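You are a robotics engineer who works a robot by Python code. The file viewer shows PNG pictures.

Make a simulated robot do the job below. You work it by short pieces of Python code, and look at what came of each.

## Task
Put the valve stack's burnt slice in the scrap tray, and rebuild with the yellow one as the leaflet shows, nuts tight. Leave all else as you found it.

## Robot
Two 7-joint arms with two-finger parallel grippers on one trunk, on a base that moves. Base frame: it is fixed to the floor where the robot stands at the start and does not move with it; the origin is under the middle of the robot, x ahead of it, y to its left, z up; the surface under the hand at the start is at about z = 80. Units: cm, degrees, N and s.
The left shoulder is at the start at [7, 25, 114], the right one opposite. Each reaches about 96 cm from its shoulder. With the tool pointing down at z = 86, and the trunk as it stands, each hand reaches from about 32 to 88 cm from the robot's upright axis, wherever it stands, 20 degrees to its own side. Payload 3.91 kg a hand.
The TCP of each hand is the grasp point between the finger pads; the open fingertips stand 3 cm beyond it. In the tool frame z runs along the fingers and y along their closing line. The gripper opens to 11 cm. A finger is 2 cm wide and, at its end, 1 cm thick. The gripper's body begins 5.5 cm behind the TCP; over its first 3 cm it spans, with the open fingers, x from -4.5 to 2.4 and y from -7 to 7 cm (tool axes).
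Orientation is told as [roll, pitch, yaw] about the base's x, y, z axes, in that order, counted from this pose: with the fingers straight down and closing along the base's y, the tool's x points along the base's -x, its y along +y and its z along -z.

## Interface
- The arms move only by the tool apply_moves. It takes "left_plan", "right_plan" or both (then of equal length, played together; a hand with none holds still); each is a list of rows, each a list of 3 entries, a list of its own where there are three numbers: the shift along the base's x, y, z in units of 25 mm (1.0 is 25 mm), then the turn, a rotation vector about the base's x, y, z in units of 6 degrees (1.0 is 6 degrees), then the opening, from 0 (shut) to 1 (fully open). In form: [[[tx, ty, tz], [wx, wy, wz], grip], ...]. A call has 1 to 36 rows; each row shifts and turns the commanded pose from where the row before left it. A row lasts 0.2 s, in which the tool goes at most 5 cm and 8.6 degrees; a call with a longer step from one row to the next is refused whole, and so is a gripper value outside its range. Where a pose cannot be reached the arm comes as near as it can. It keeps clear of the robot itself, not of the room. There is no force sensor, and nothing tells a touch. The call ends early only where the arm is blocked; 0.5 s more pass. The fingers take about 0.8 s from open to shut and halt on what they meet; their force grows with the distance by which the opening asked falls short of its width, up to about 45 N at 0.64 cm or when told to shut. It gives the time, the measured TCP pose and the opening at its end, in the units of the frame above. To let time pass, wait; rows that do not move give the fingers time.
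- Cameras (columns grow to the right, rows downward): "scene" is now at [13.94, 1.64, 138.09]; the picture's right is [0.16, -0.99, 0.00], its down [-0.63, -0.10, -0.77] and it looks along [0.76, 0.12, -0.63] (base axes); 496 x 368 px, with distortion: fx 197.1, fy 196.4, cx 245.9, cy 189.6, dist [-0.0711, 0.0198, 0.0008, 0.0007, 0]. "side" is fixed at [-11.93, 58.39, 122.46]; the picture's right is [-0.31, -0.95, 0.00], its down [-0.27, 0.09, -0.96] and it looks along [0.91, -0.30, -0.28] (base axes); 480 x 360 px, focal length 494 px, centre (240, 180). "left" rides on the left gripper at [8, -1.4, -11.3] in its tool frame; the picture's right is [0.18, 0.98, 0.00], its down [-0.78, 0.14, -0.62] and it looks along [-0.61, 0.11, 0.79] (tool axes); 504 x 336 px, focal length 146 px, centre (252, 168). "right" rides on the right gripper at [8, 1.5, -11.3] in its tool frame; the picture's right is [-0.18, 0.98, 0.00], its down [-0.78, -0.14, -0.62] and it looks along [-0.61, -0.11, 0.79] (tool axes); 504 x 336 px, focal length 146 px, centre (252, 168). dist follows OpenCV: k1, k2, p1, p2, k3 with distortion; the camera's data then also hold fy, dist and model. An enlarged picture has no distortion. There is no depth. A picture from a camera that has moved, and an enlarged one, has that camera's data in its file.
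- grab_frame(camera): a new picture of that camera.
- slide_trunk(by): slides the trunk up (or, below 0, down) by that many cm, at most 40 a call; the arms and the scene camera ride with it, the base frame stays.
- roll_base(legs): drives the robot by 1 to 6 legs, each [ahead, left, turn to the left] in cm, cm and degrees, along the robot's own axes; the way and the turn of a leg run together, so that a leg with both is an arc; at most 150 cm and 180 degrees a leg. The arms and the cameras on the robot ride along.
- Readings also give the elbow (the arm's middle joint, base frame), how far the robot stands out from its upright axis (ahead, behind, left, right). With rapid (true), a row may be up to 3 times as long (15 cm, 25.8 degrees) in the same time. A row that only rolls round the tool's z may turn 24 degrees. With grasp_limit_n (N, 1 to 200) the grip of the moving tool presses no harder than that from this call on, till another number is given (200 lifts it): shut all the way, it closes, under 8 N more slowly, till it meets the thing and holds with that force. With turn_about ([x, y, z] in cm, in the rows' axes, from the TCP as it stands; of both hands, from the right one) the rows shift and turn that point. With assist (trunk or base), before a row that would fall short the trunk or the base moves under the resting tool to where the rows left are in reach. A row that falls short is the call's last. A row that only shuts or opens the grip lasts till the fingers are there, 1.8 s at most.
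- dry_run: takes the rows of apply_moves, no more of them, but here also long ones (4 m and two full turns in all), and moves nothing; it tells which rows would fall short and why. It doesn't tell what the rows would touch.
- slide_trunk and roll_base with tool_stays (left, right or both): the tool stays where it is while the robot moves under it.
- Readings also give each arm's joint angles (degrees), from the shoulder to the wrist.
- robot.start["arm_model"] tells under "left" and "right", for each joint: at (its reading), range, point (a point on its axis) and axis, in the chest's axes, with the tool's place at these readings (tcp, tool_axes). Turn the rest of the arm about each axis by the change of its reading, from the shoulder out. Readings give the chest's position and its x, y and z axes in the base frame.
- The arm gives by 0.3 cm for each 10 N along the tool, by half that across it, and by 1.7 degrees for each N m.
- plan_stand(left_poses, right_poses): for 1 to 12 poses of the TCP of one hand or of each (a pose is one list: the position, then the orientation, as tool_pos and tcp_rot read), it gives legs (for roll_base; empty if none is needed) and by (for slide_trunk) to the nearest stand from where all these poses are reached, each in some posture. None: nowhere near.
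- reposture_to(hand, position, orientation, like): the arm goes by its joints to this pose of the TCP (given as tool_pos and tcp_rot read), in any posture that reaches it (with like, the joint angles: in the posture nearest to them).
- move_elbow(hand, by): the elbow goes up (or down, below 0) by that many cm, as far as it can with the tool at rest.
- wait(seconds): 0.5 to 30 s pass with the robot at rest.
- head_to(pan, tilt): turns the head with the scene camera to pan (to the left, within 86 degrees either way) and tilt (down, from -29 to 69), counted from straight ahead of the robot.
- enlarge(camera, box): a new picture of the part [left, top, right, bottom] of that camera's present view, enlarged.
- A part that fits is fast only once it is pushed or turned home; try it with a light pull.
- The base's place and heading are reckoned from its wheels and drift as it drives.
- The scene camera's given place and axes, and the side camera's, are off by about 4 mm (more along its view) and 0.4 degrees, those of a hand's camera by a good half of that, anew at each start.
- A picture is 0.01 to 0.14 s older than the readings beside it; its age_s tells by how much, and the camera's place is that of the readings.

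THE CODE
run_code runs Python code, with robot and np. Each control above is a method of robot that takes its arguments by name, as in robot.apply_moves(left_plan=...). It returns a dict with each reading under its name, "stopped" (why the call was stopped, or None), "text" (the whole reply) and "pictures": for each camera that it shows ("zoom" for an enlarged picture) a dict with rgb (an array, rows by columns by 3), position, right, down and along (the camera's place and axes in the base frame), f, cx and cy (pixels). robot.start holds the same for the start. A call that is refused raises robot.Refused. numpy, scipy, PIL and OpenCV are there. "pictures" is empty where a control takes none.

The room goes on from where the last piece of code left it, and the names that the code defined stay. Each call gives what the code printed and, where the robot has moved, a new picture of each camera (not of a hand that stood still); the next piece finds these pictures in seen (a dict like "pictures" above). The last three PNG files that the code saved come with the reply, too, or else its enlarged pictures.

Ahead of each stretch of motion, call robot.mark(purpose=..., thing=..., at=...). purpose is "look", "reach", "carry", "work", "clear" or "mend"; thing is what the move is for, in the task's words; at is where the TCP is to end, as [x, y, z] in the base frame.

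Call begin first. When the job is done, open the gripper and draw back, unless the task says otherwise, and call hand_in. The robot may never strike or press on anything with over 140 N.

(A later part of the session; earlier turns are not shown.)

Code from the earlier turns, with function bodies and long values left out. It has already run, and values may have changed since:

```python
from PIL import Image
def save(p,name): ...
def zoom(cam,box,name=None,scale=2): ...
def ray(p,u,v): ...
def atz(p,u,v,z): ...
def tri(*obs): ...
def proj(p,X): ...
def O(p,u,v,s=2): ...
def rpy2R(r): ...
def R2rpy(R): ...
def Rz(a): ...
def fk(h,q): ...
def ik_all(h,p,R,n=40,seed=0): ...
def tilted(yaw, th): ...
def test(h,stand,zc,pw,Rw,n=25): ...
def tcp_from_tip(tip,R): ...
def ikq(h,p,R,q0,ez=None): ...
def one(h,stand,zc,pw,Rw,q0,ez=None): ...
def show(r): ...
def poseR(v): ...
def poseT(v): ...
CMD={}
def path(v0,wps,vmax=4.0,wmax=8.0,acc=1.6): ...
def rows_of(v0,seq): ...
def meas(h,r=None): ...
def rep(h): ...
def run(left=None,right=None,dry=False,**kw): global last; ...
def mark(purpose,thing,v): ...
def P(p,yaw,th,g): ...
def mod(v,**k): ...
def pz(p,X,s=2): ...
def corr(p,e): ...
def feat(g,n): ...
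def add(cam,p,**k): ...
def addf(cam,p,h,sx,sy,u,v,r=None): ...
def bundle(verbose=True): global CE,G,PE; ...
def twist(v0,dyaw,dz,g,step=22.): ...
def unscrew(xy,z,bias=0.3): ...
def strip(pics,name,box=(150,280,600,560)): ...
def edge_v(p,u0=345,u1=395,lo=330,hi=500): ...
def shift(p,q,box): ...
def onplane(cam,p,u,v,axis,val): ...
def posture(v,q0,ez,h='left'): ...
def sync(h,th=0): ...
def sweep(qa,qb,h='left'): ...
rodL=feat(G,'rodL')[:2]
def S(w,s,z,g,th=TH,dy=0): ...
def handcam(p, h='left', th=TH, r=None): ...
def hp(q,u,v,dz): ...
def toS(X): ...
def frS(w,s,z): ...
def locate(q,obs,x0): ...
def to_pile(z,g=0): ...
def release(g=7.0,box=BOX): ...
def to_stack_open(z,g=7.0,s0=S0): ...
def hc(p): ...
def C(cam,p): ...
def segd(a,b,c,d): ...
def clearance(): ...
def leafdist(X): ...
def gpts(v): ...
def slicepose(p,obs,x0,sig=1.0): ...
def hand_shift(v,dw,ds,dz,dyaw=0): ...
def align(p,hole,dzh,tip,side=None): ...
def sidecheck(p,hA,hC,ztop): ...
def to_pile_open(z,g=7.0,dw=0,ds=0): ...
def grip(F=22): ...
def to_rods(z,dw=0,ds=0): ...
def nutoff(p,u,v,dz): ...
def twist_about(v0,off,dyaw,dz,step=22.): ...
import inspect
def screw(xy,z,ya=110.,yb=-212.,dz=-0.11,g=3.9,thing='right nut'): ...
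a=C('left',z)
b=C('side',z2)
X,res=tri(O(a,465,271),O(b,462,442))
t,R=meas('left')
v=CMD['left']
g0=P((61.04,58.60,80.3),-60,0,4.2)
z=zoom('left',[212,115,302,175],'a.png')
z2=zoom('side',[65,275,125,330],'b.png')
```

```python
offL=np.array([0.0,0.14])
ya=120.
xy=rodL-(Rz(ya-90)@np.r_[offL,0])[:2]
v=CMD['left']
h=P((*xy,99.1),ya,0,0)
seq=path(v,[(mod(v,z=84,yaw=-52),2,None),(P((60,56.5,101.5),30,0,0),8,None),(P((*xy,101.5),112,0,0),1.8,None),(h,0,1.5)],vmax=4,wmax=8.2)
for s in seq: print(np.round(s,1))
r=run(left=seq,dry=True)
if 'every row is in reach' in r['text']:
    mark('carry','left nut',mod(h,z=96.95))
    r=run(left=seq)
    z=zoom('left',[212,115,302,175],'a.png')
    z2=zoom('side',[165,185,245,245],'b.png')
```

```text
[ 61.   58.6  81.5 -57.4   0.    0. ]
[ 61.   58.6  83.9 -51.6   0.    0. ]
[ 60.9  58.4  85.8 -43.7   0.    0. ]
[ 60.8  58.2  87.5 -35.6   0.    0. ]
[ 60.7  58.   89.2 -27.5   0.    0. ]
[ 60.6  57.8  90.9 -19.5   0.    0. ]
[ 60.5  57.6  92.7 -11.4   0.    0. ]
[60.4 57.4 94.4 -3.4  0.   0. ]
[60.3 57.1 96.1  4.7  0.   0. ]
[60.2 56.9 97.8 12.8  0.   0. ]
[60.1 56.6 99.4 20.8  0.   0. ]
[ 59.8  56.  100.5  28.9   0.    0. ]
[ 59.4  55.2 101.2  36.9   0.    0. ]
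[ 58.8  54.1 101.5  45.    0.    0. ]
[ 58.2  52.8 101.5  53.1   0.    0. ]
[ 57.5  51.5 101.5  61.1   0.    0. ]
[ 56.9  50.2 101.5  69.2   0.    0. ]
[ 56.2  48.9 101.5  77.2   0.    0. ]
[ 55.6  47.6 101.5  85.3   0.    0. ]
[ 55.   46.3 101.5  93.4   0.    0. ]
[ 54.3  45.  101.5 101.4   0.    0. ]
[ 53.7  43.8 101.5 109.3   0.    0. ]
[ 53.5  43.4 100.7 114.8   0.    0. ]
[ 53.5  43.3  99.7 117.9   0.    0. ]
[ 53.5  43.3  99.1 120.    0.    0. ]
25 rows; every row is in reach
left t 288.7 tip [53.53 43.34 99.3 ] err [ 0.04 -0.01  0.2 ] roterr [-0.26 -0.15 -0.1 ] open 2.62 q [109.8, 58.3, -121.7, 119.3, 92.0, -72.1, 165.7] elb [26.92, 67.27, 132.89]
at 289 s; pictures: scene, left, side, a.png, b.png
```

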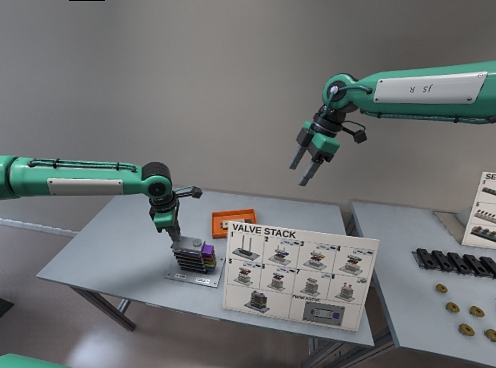

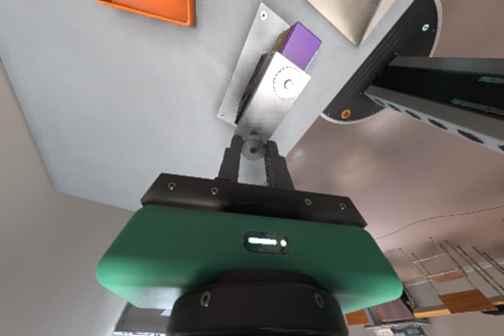

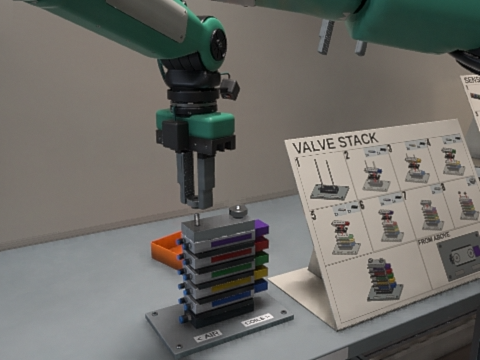

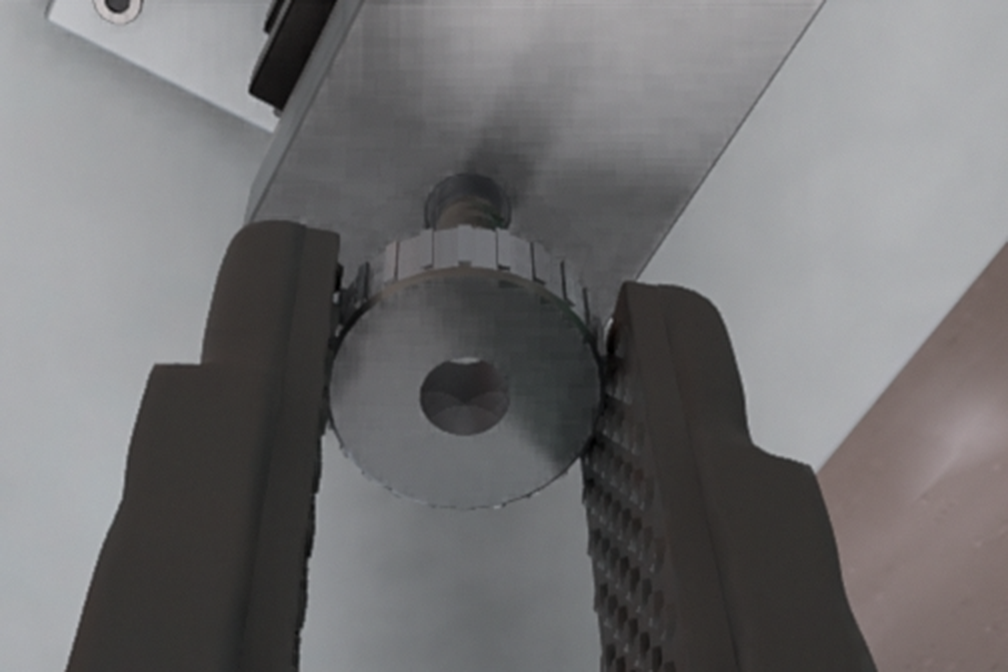

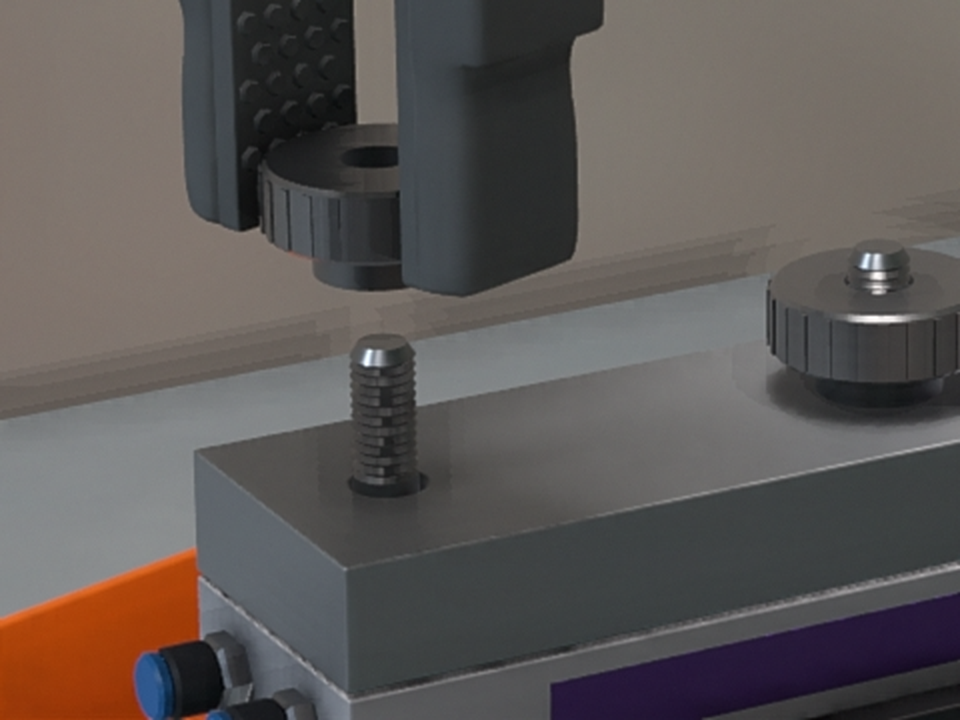

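```python
t,R=meas('left')
print('rod base',[np.round(nutoff(z,468,209,dz),2) for dz in (-3.05,-3.15,-3.25)])
print('nut',[np.round(nutoff(z,465,396,dz),2) for dz in (0.8,0.87,0.95)])
a=C('left',z); b=C('side',z2)
Xn,res=tri(O(a,465,396),O(b,375,157)); print('nut',Xn,res,Xn-t)
Xr,res=tri(O(a,468,209),O(b,386,484)); print('rod',Xr,res,Xr-t)
```

```text
rod base [array([-0.07,  0.14, -3.05]), array([-0.08,  0.19, -3.15]), array([-0.09,  0.23, -3.25])]
nut [array([-0.04,  0.3 ,  0.8 ]), array([-0.03,  0.25,  0.87]), array([-0.02,  0.21,  0.95])]
nut [ 53.45  43.46 100.37] [0.0, 0.0] [-0.08  0.12  1.07]
rod [53.41 43.43 96.24] [0.02, 0.02] [-0.12  0.09 -3.06]
at 289 s; pictures: none, as the robot has not moved
```

```python
v=CMD['left']
d=mod(v,d=[-0.04,-0.03,-0.6]); e=mod(d,z=96.72)
mark('carry','left nut',e)
r=run(left=path(v,[(d,0.3,0.7),(e,0,0.6)]))
z=zoom('left',[212,115,302,175],'a.png')
z2=zoom('side',[165,185,245,245],'b.png')
```

```text
left t 289.9 tip [53.38 43.32 97.06] err [-0.06  0.    0.34] roterr [-0.19  0.12 -0.1 ] open 2.61 q [107.1, 57.8, -122.3, 118.7, 89.6, -70.2, 166.3] elb [27.76, 66.71, 131.85]
at 290 s; pictures: scene, left, side, a.png, b.png
```

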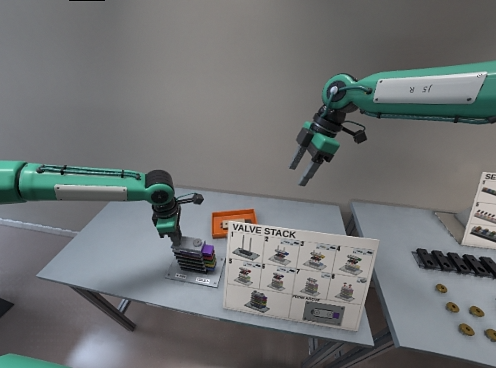

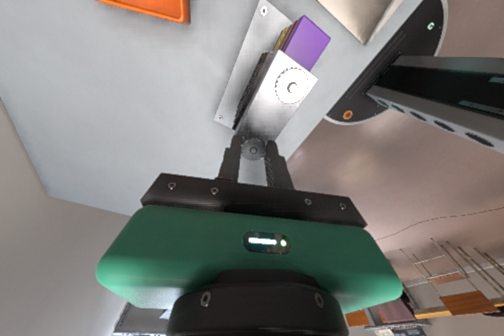

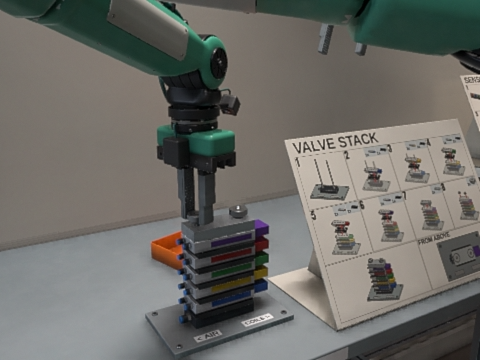

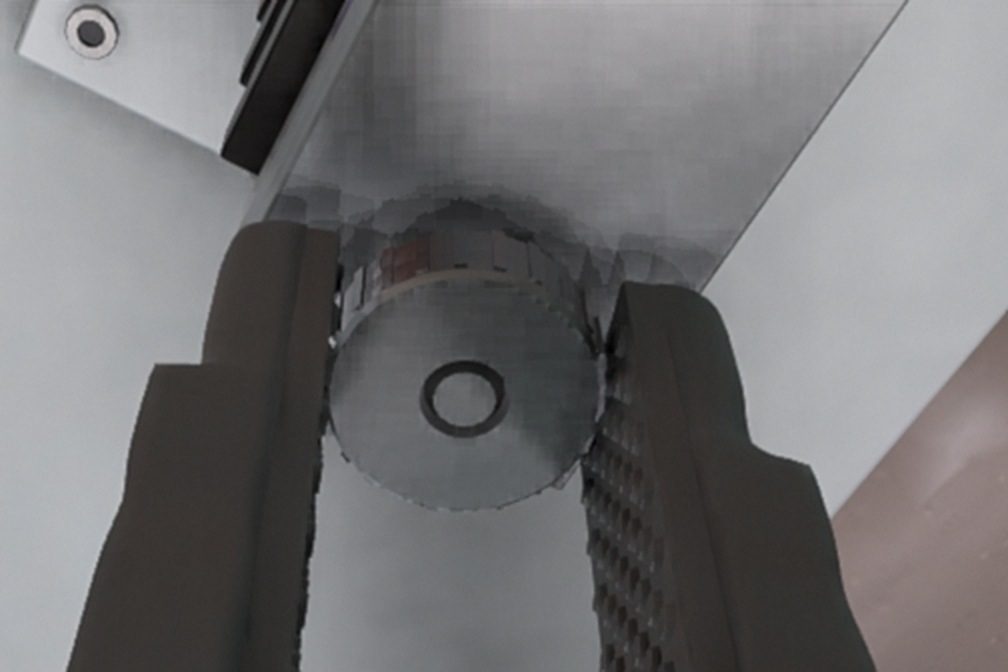

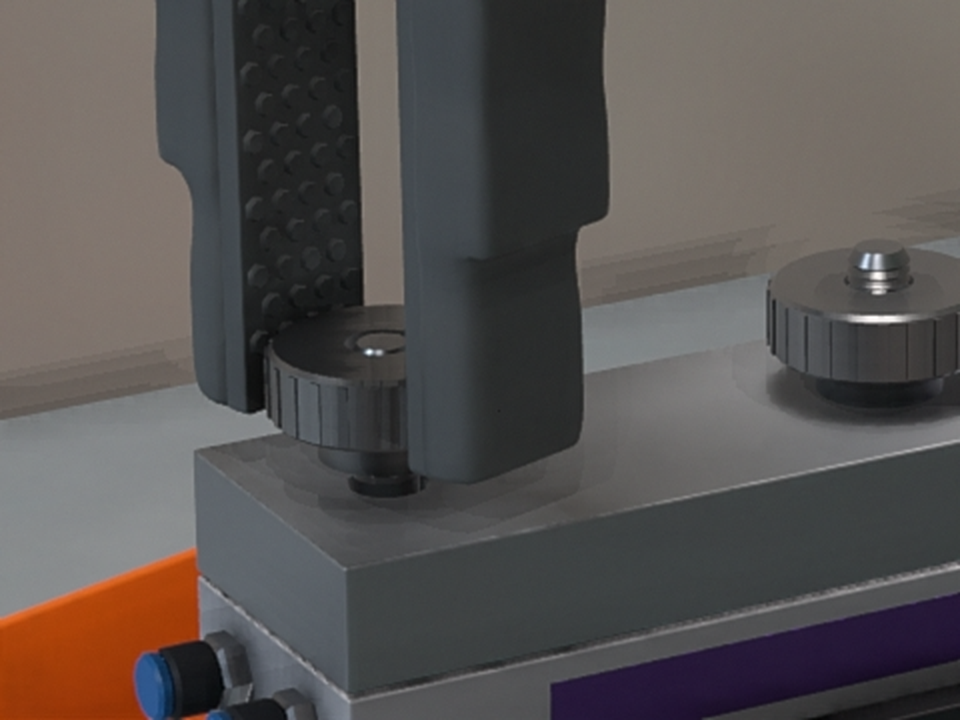

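```python
v=CMD['left']
seq,axL=twist_about(v,(0.0,0.14),-203-v[3],-0.11,step=23.5)
print(axL,len(seq))
mark('work','left nut',seq[-1])
r=run(left=seq)
z=zoom('left',[212,115,302,175],'a.png')
z2=zoom('side',[165,185,245,245],'b.png')
```

```text
[53.38 43.44 96.72] 14
left t 293.3 tip [53.41 43.4  96.98] err [-0.09  0.02  0.37] roterr [ 0.18 -0.08 -0.1 ] open 2.56 q [107.8, 57.3, -123.4, 118.8, 89.5, -69.5, -156.2] elb [27.77, 66.74, 132.0]
at 293 s; pictures: scene, left, side, a.png, b.png
```

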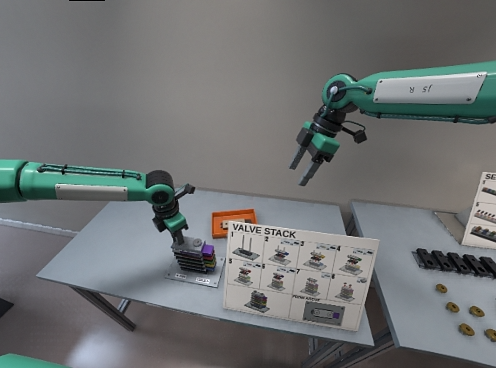

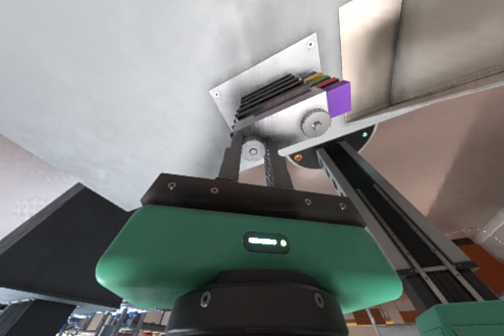

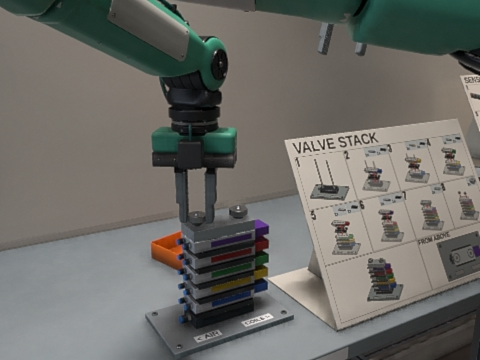

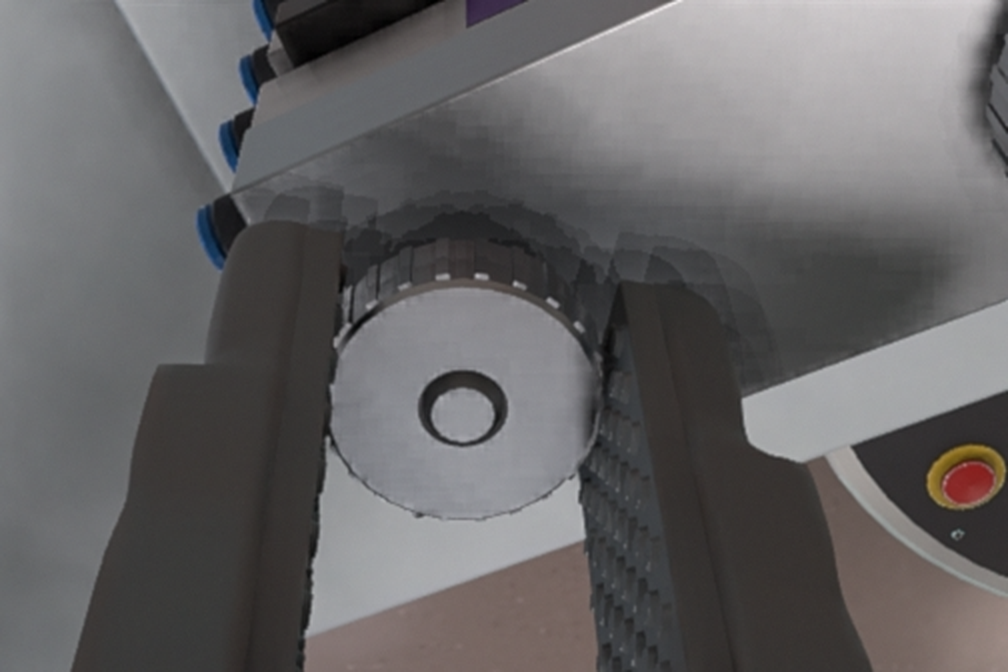

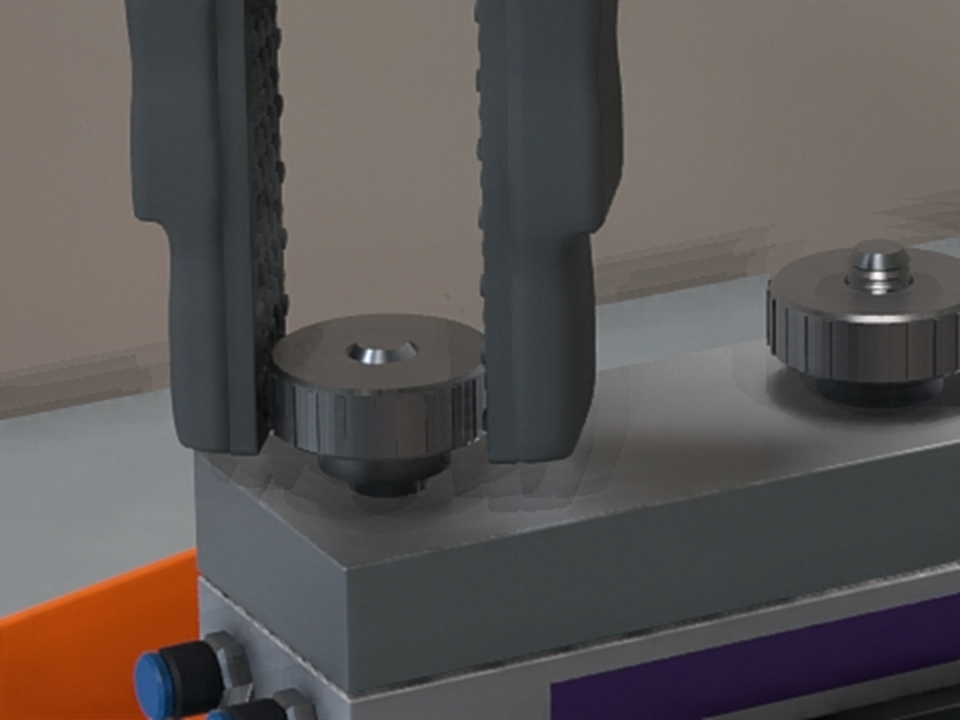

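```python
XL=(53.40,43.46)
r=screw(XL,96.72,ya=120,yb=-203,thing='left nut')
z2=zoom('side',[165,185,245,245],'a.png')
if not r['stopped']:
    r=screw(XL,96.64,ya=120,yb=-203,thing='left nut')
    z2=zoom('side',[165,185,245,245],'b.png')
    z=zoom('left',[212,115,302,175],'c.png')
```

```text
left t 300.6 tip [53.24 43.38 96.84] err [-0.16 -0.08  0.23] roterr [ 0.14 -0.17 -0.1 ] open 2.56 q [108.1, 57.6, -123.7, 119.0, 89.4, -69.3, -156.3] elb [27.34, 67.27, 132.18] 
left t 307.9 tip [53.35 43.48 96.7 ] err [-0.05  0.02  0.17] roterr [ 0.14 -0.17 -0.1 ] open 2.55 q [107.9, 57.5, -124.0, 119.0, 89.1, -68.9, -156.2] elb [27.95, 67.0, 132.18]
at 308 s; pictures: scene, left, side, a.png, b.png, c.png
```

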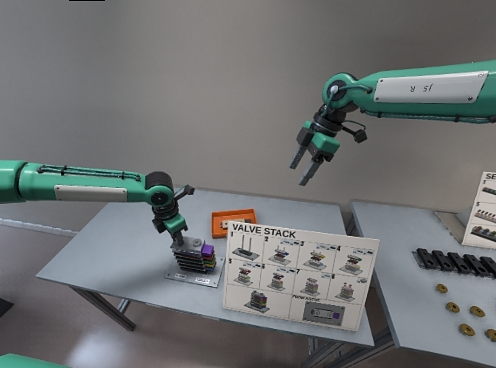

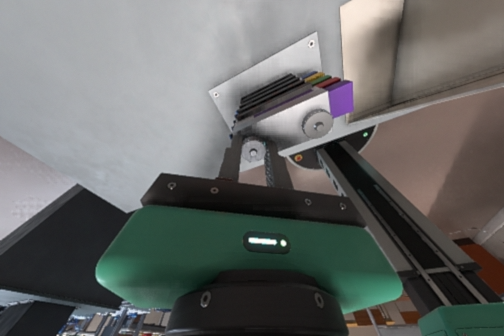

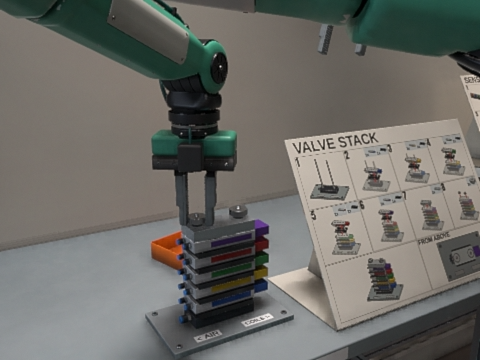

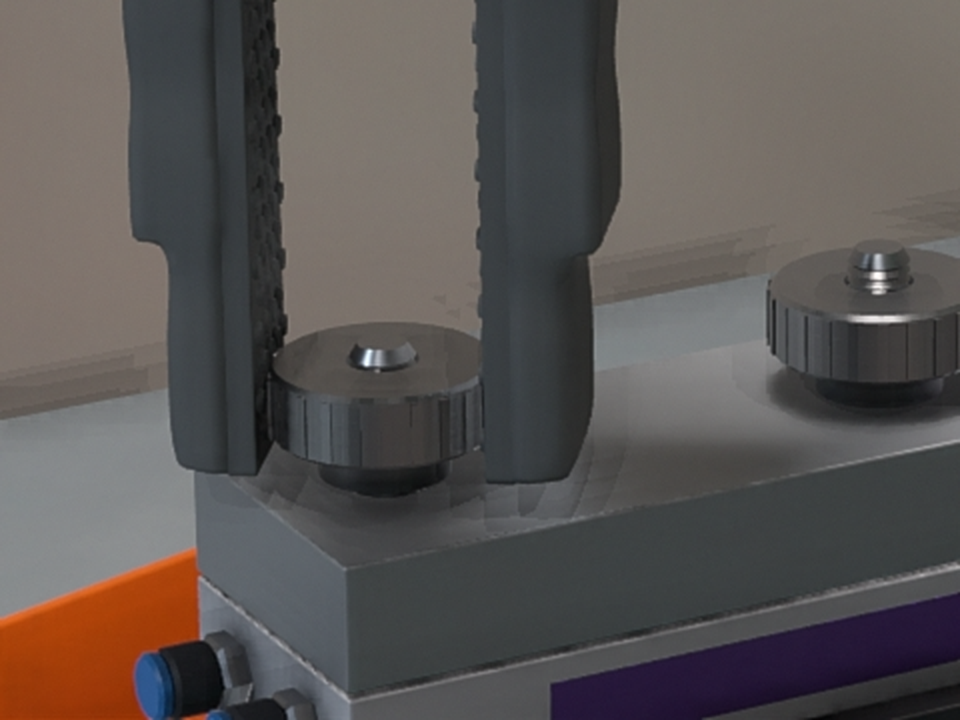

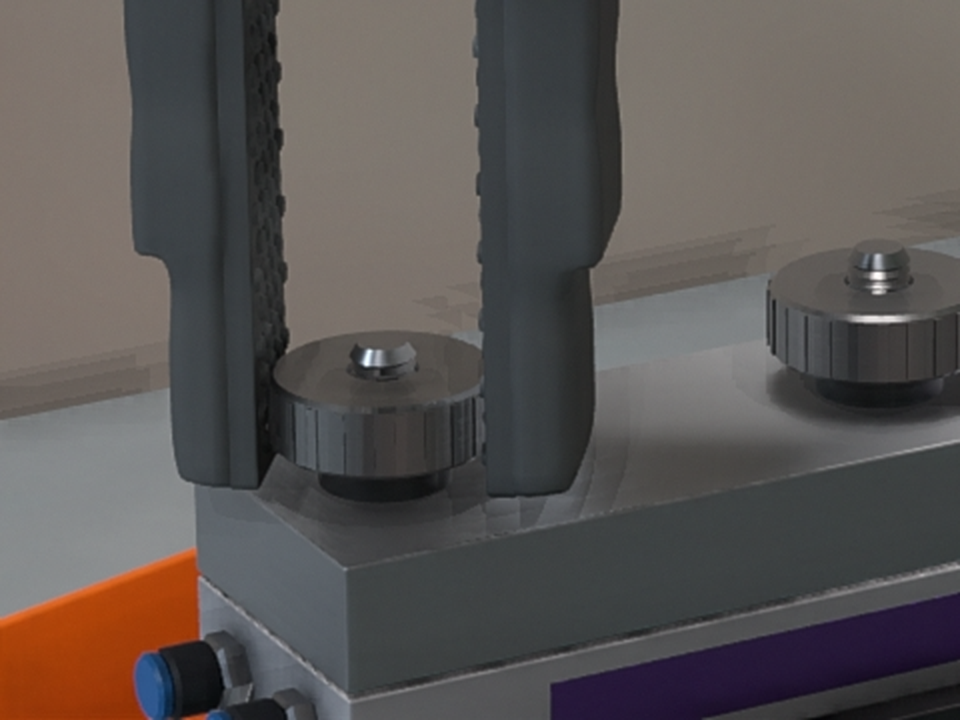

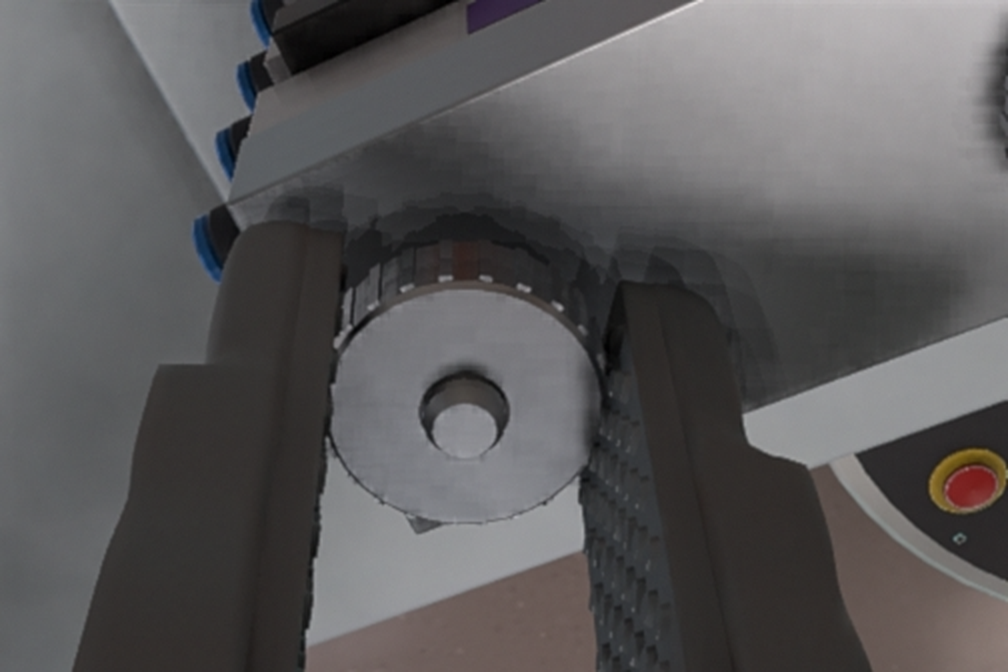

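```python
r=screw((53.42,43.46),96.6,ya=120,yb=-203,thing='left nut')
z2=zoom('side',[165,185,245,245],'a.png')
z=zoom('left',[212,115,302,175],'b.png')
```

```text
left t 315.1 tip [53.48 43.42 96.46] err [ 0.06 -0.04 -0.03] roterr [ 0.05 -0.13  0.  ] open 2.55 q [107.9, 57.5, -124.1, 118.9, 89.1, -68.7, -156.2] elb [27.95, 67.0, 132.18]
at 315 s; pictures: scene, side, a.png, b.png
```

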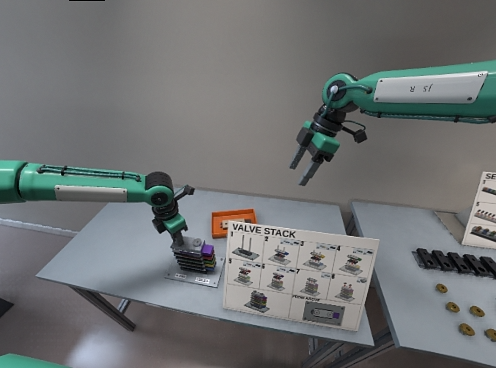

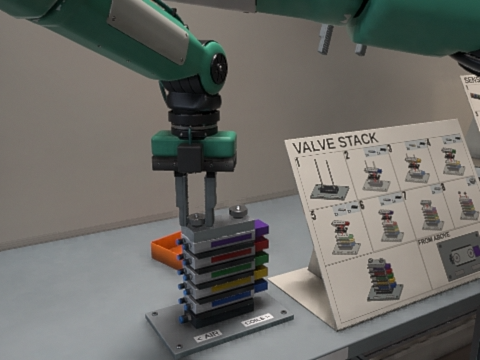

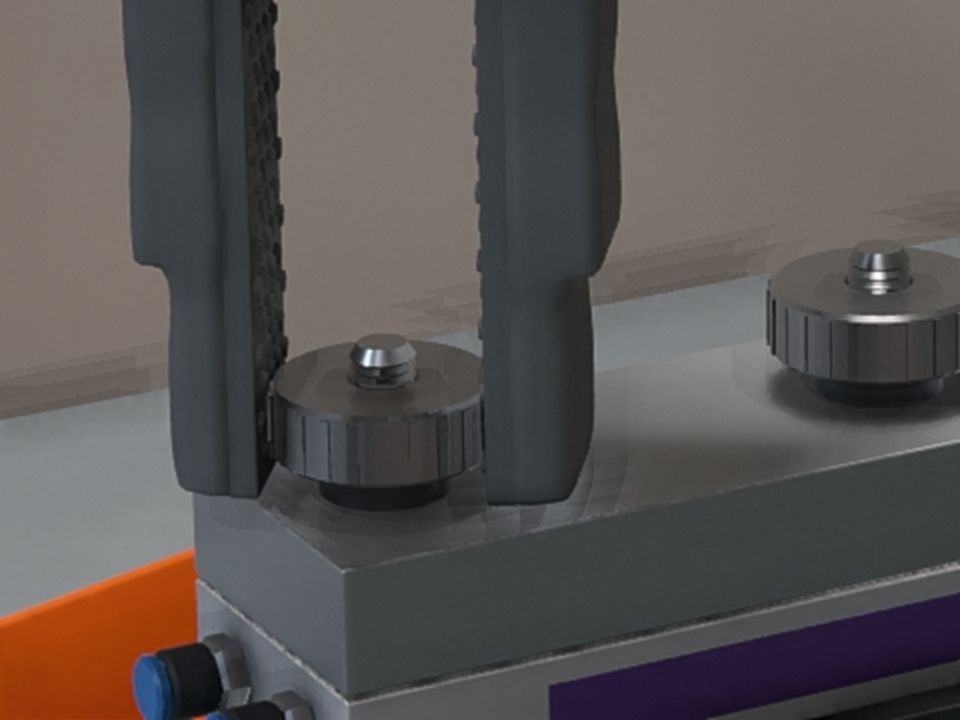

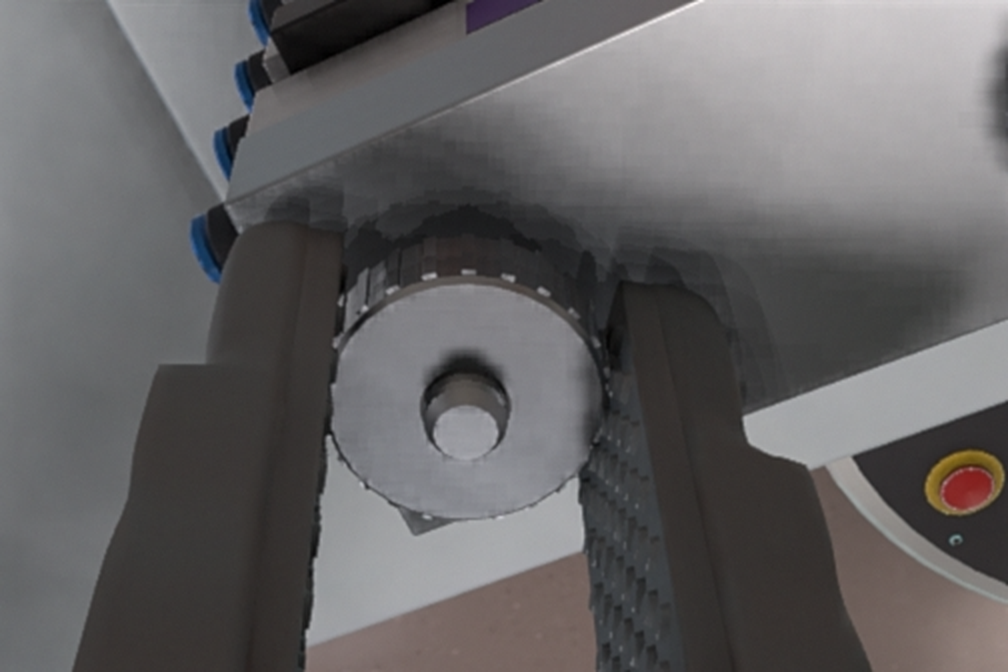

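```python
r=screw((53.42,43.46),96.55,ya=70,yb=-70,dz=-0.05,thing='left nut')
z2=zoom('side',[165,185,245,245],'a.png')
zA=zoom('left',[212,115,302,175],'b.png')
```

```text
left t 320.4 tip [53.46 43.4  96.42] err [ 0.04 -0.06 -0.08] roterr [0. 0. 0.] open 2.68 q [108.1, 57.4, -124.1, 118.9, 89.4, -69.0, -23.2] elb [27.82, 66.81, 132.04]
at 320 s; pictures: scene, left, side, a.png, b.png
```

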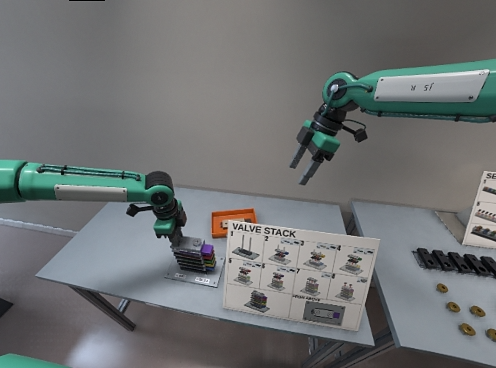

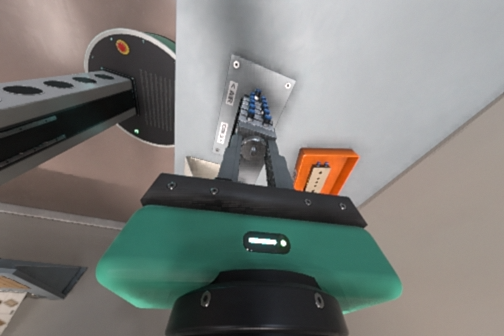

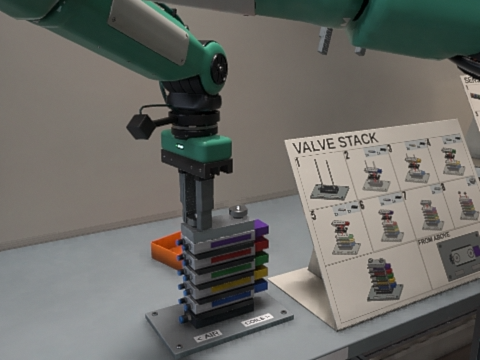

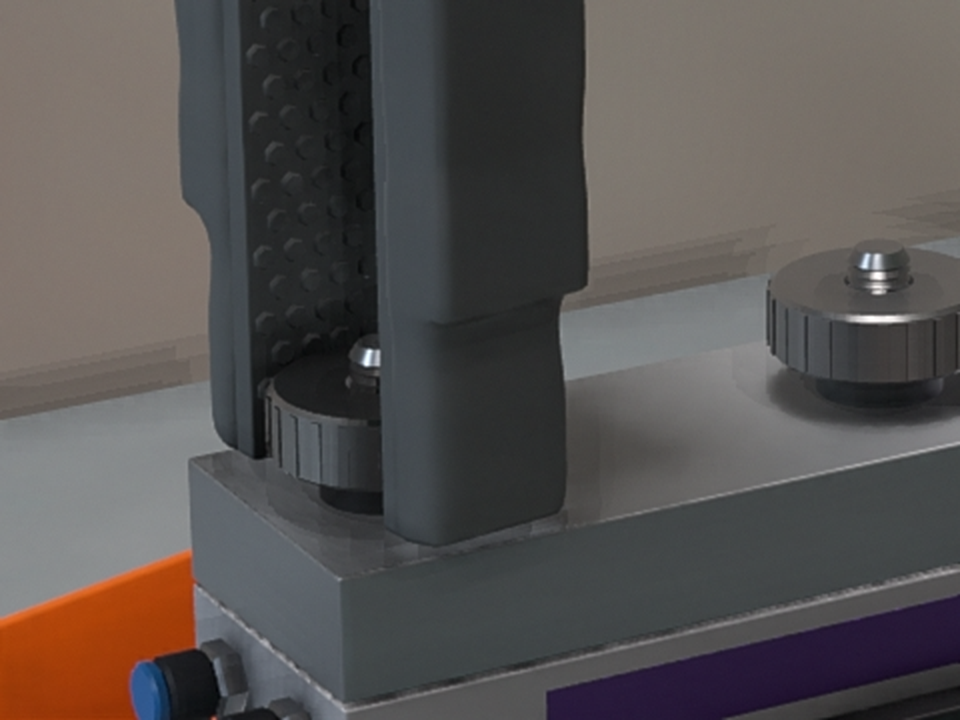

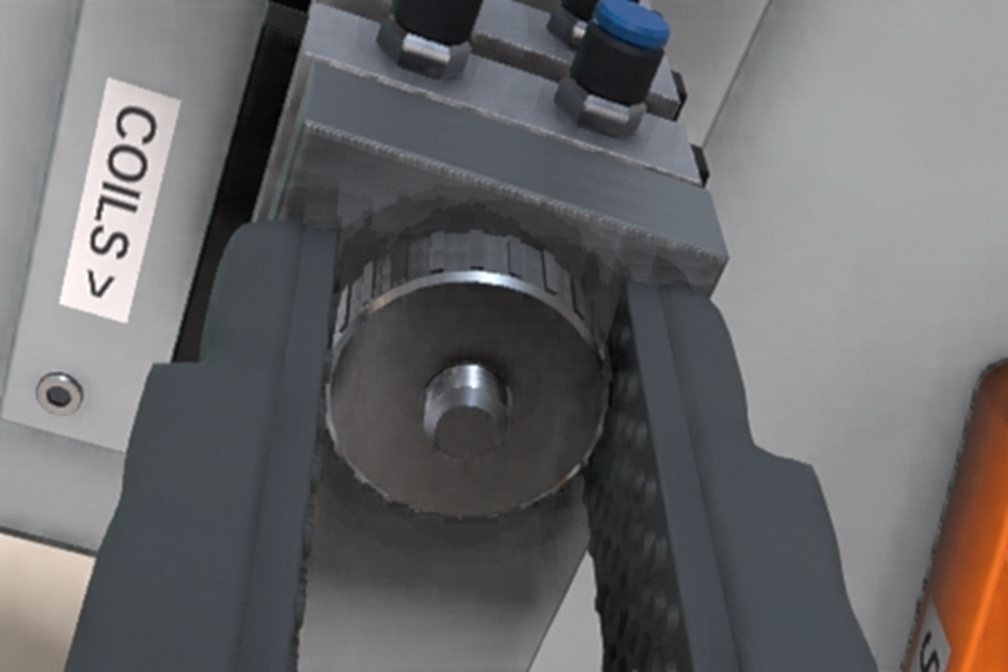

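```python
v=CMD['left']
seq=twist(v,-37.5,0,0,step=13)
mark('work','left nut',seq[-1])
r=run(left=seq)
z2=zoom('side',[165,185,245,245],'a.png')
zB=zoom('left',[212,115,302,175],'b.png')
```

```text
left t 321.6 tip [53.44 43.48 96.39] err [ 0.02  0.02 -0.11] roterr [-0.13 -0.07  0.  ] open 2.68 q [107.9, 57.4, -124.0, 118.9, 89.3, -69.0, -60.6] elb [27.99, 67.05, 131.98]
at 322 s; pictures: scene, left, side, a.png, b.png
```

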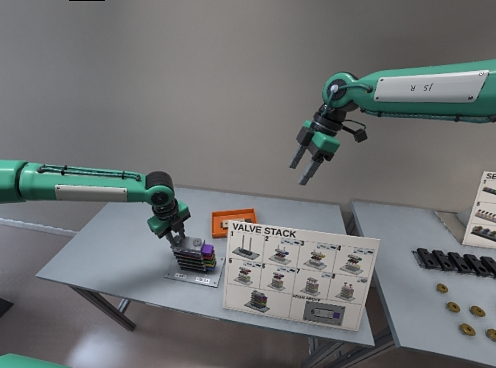

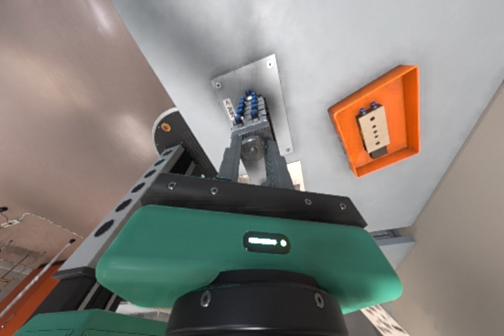

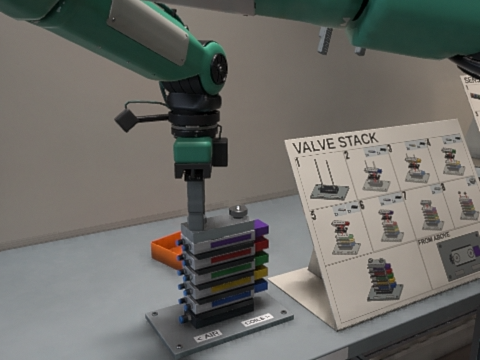

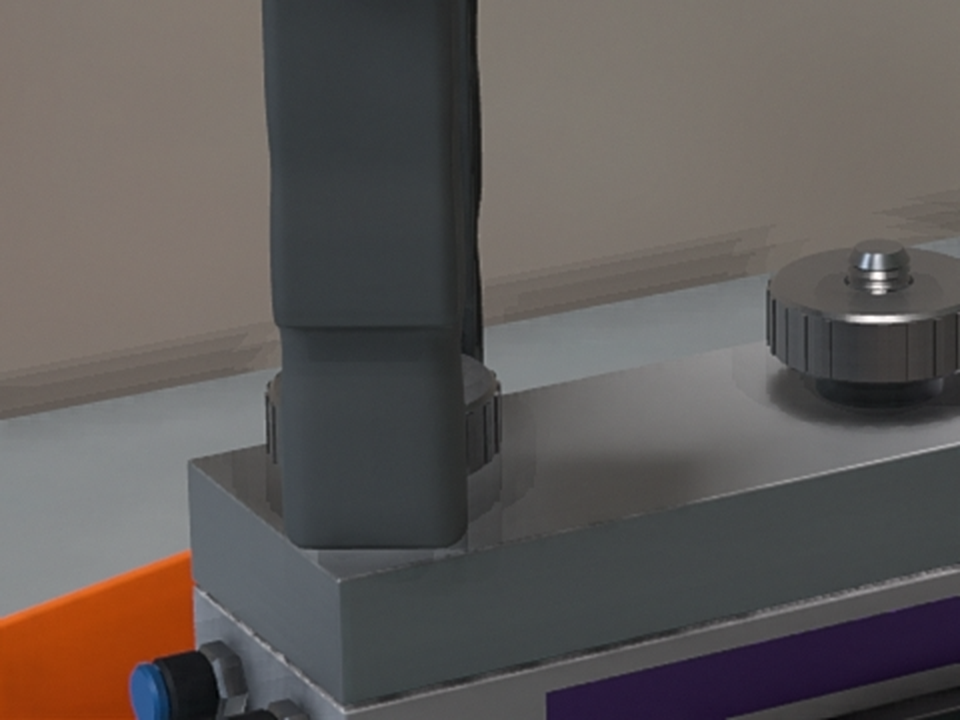

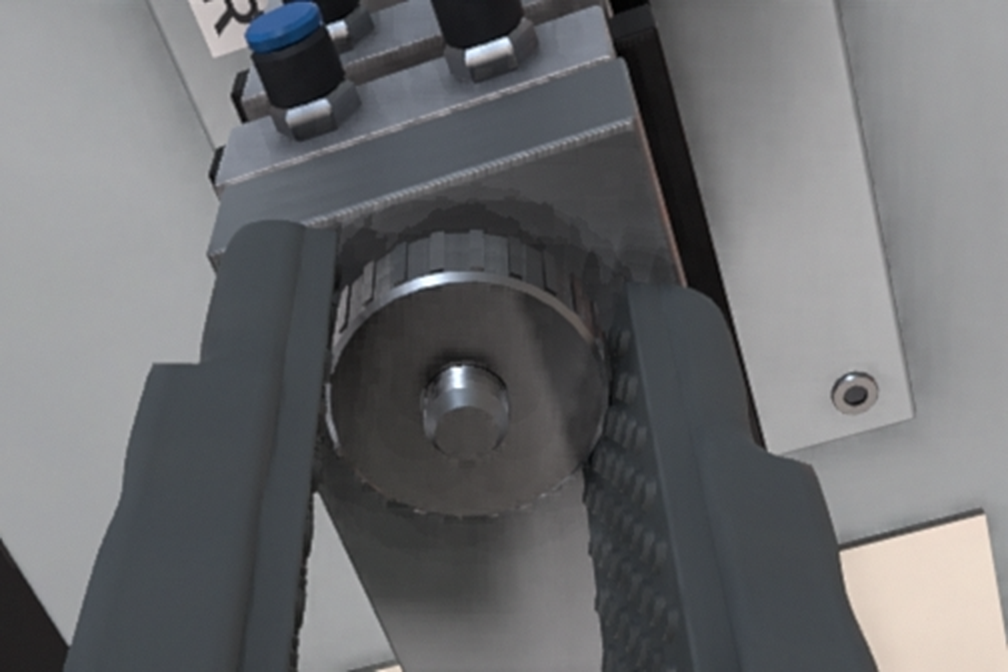

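```python
v=CMD['left']
seq=twist(v,-37.5,0,0,step=13)
mark('work','left nut',seq[-1])
r=run(left=seq)
z2=zoom('side',[165,185,245,245],'a.png')
zC=zoom('left',[212,115,302,175],'b.png')
```

```text
left t 322.8 tip [53.41 43.43 96.51] err [-0.01 -0.03  0.01] roterr [0.  0.  0.7] open 2.67 q [107.4, 57.5, -123.6, 118.8, 89.0, -69.0, -97.5] elb [27.92, 66.97, 131.89]
at 323 s; pictures: scene, left, side, a.png, b.png
```

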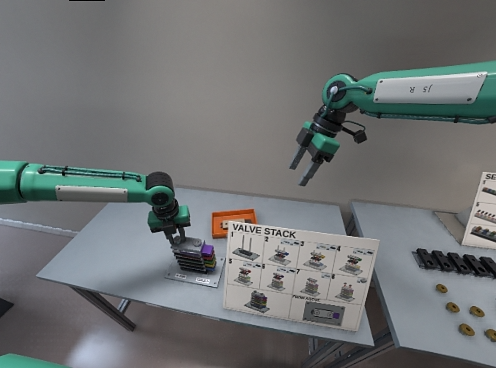

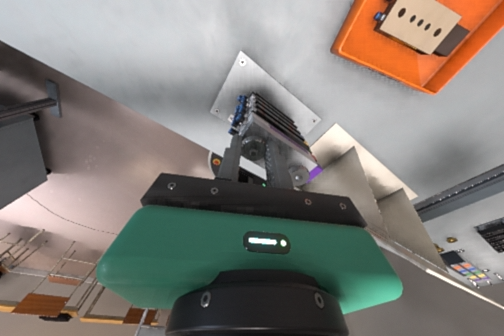

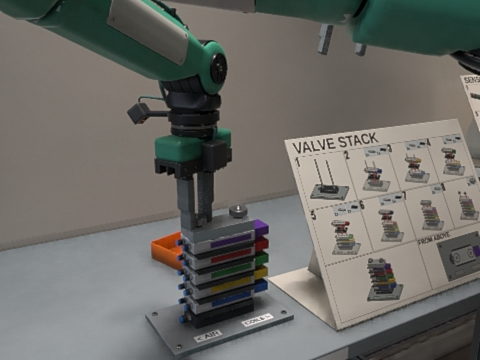

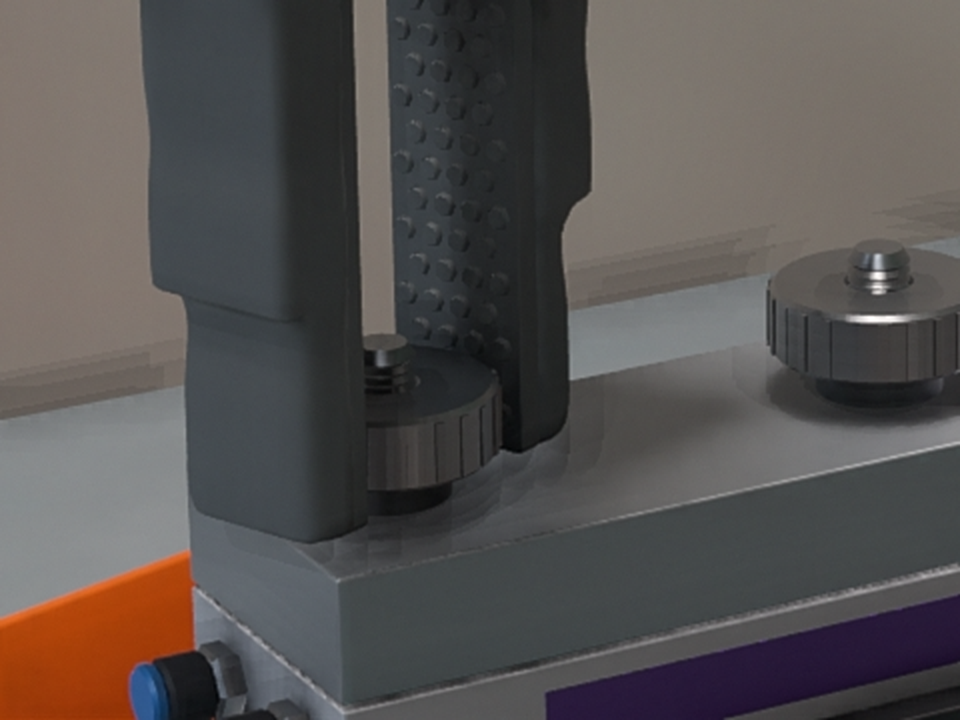

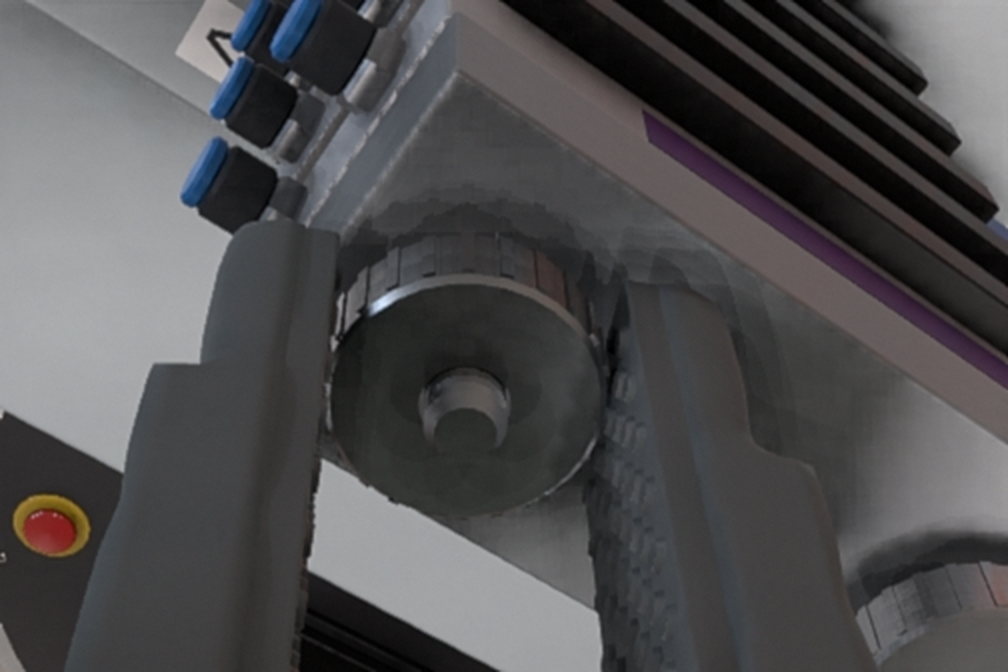

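```python
zS1=z2
v=CMD['left']
seq=twist(v,-22.5,0,0,step=8)
mark('work','left nut',seq[-1])
r=run(left=seq)
zS2=zoom('side',[165,185,245,245])
zD=zoom('left',[212,115,302,175])
def crop2(ps,box,name,s=4):
    ims=[Image.fromarray(p['rgb']).crop([b//2 for b in box]) for p in ps]
    ims=[i.resize((i.width*s,i.height*s),Image.LANCZOS) for i in ims]
    o=Image.new('RGB',(ims[0].width,sum(i.height for i in ims)))
    for k,i in enumerate(ims): o.paste(i,(0,k*ims[0].height))
    o.save(name)
crop2([zS1,zS2],[260,320,540,530],'a.png')
crop2([zA,zB,zC,zD],[320,210,620,340],'b.png')
```

```text
left t 323.9 tip [53.43 43.43 96.5 ] err [ 0.01 -0.03  0.  ] roterr [0.05 0.22 0.3 ] open 2.56 q [108.2, 57.2, -124.2, 118.7, 89.8, -69.0, -120.5] elb [27.86, 67.0, 131.67]
at 324 s; pictures: scene, left, side, a.png, b.png
```

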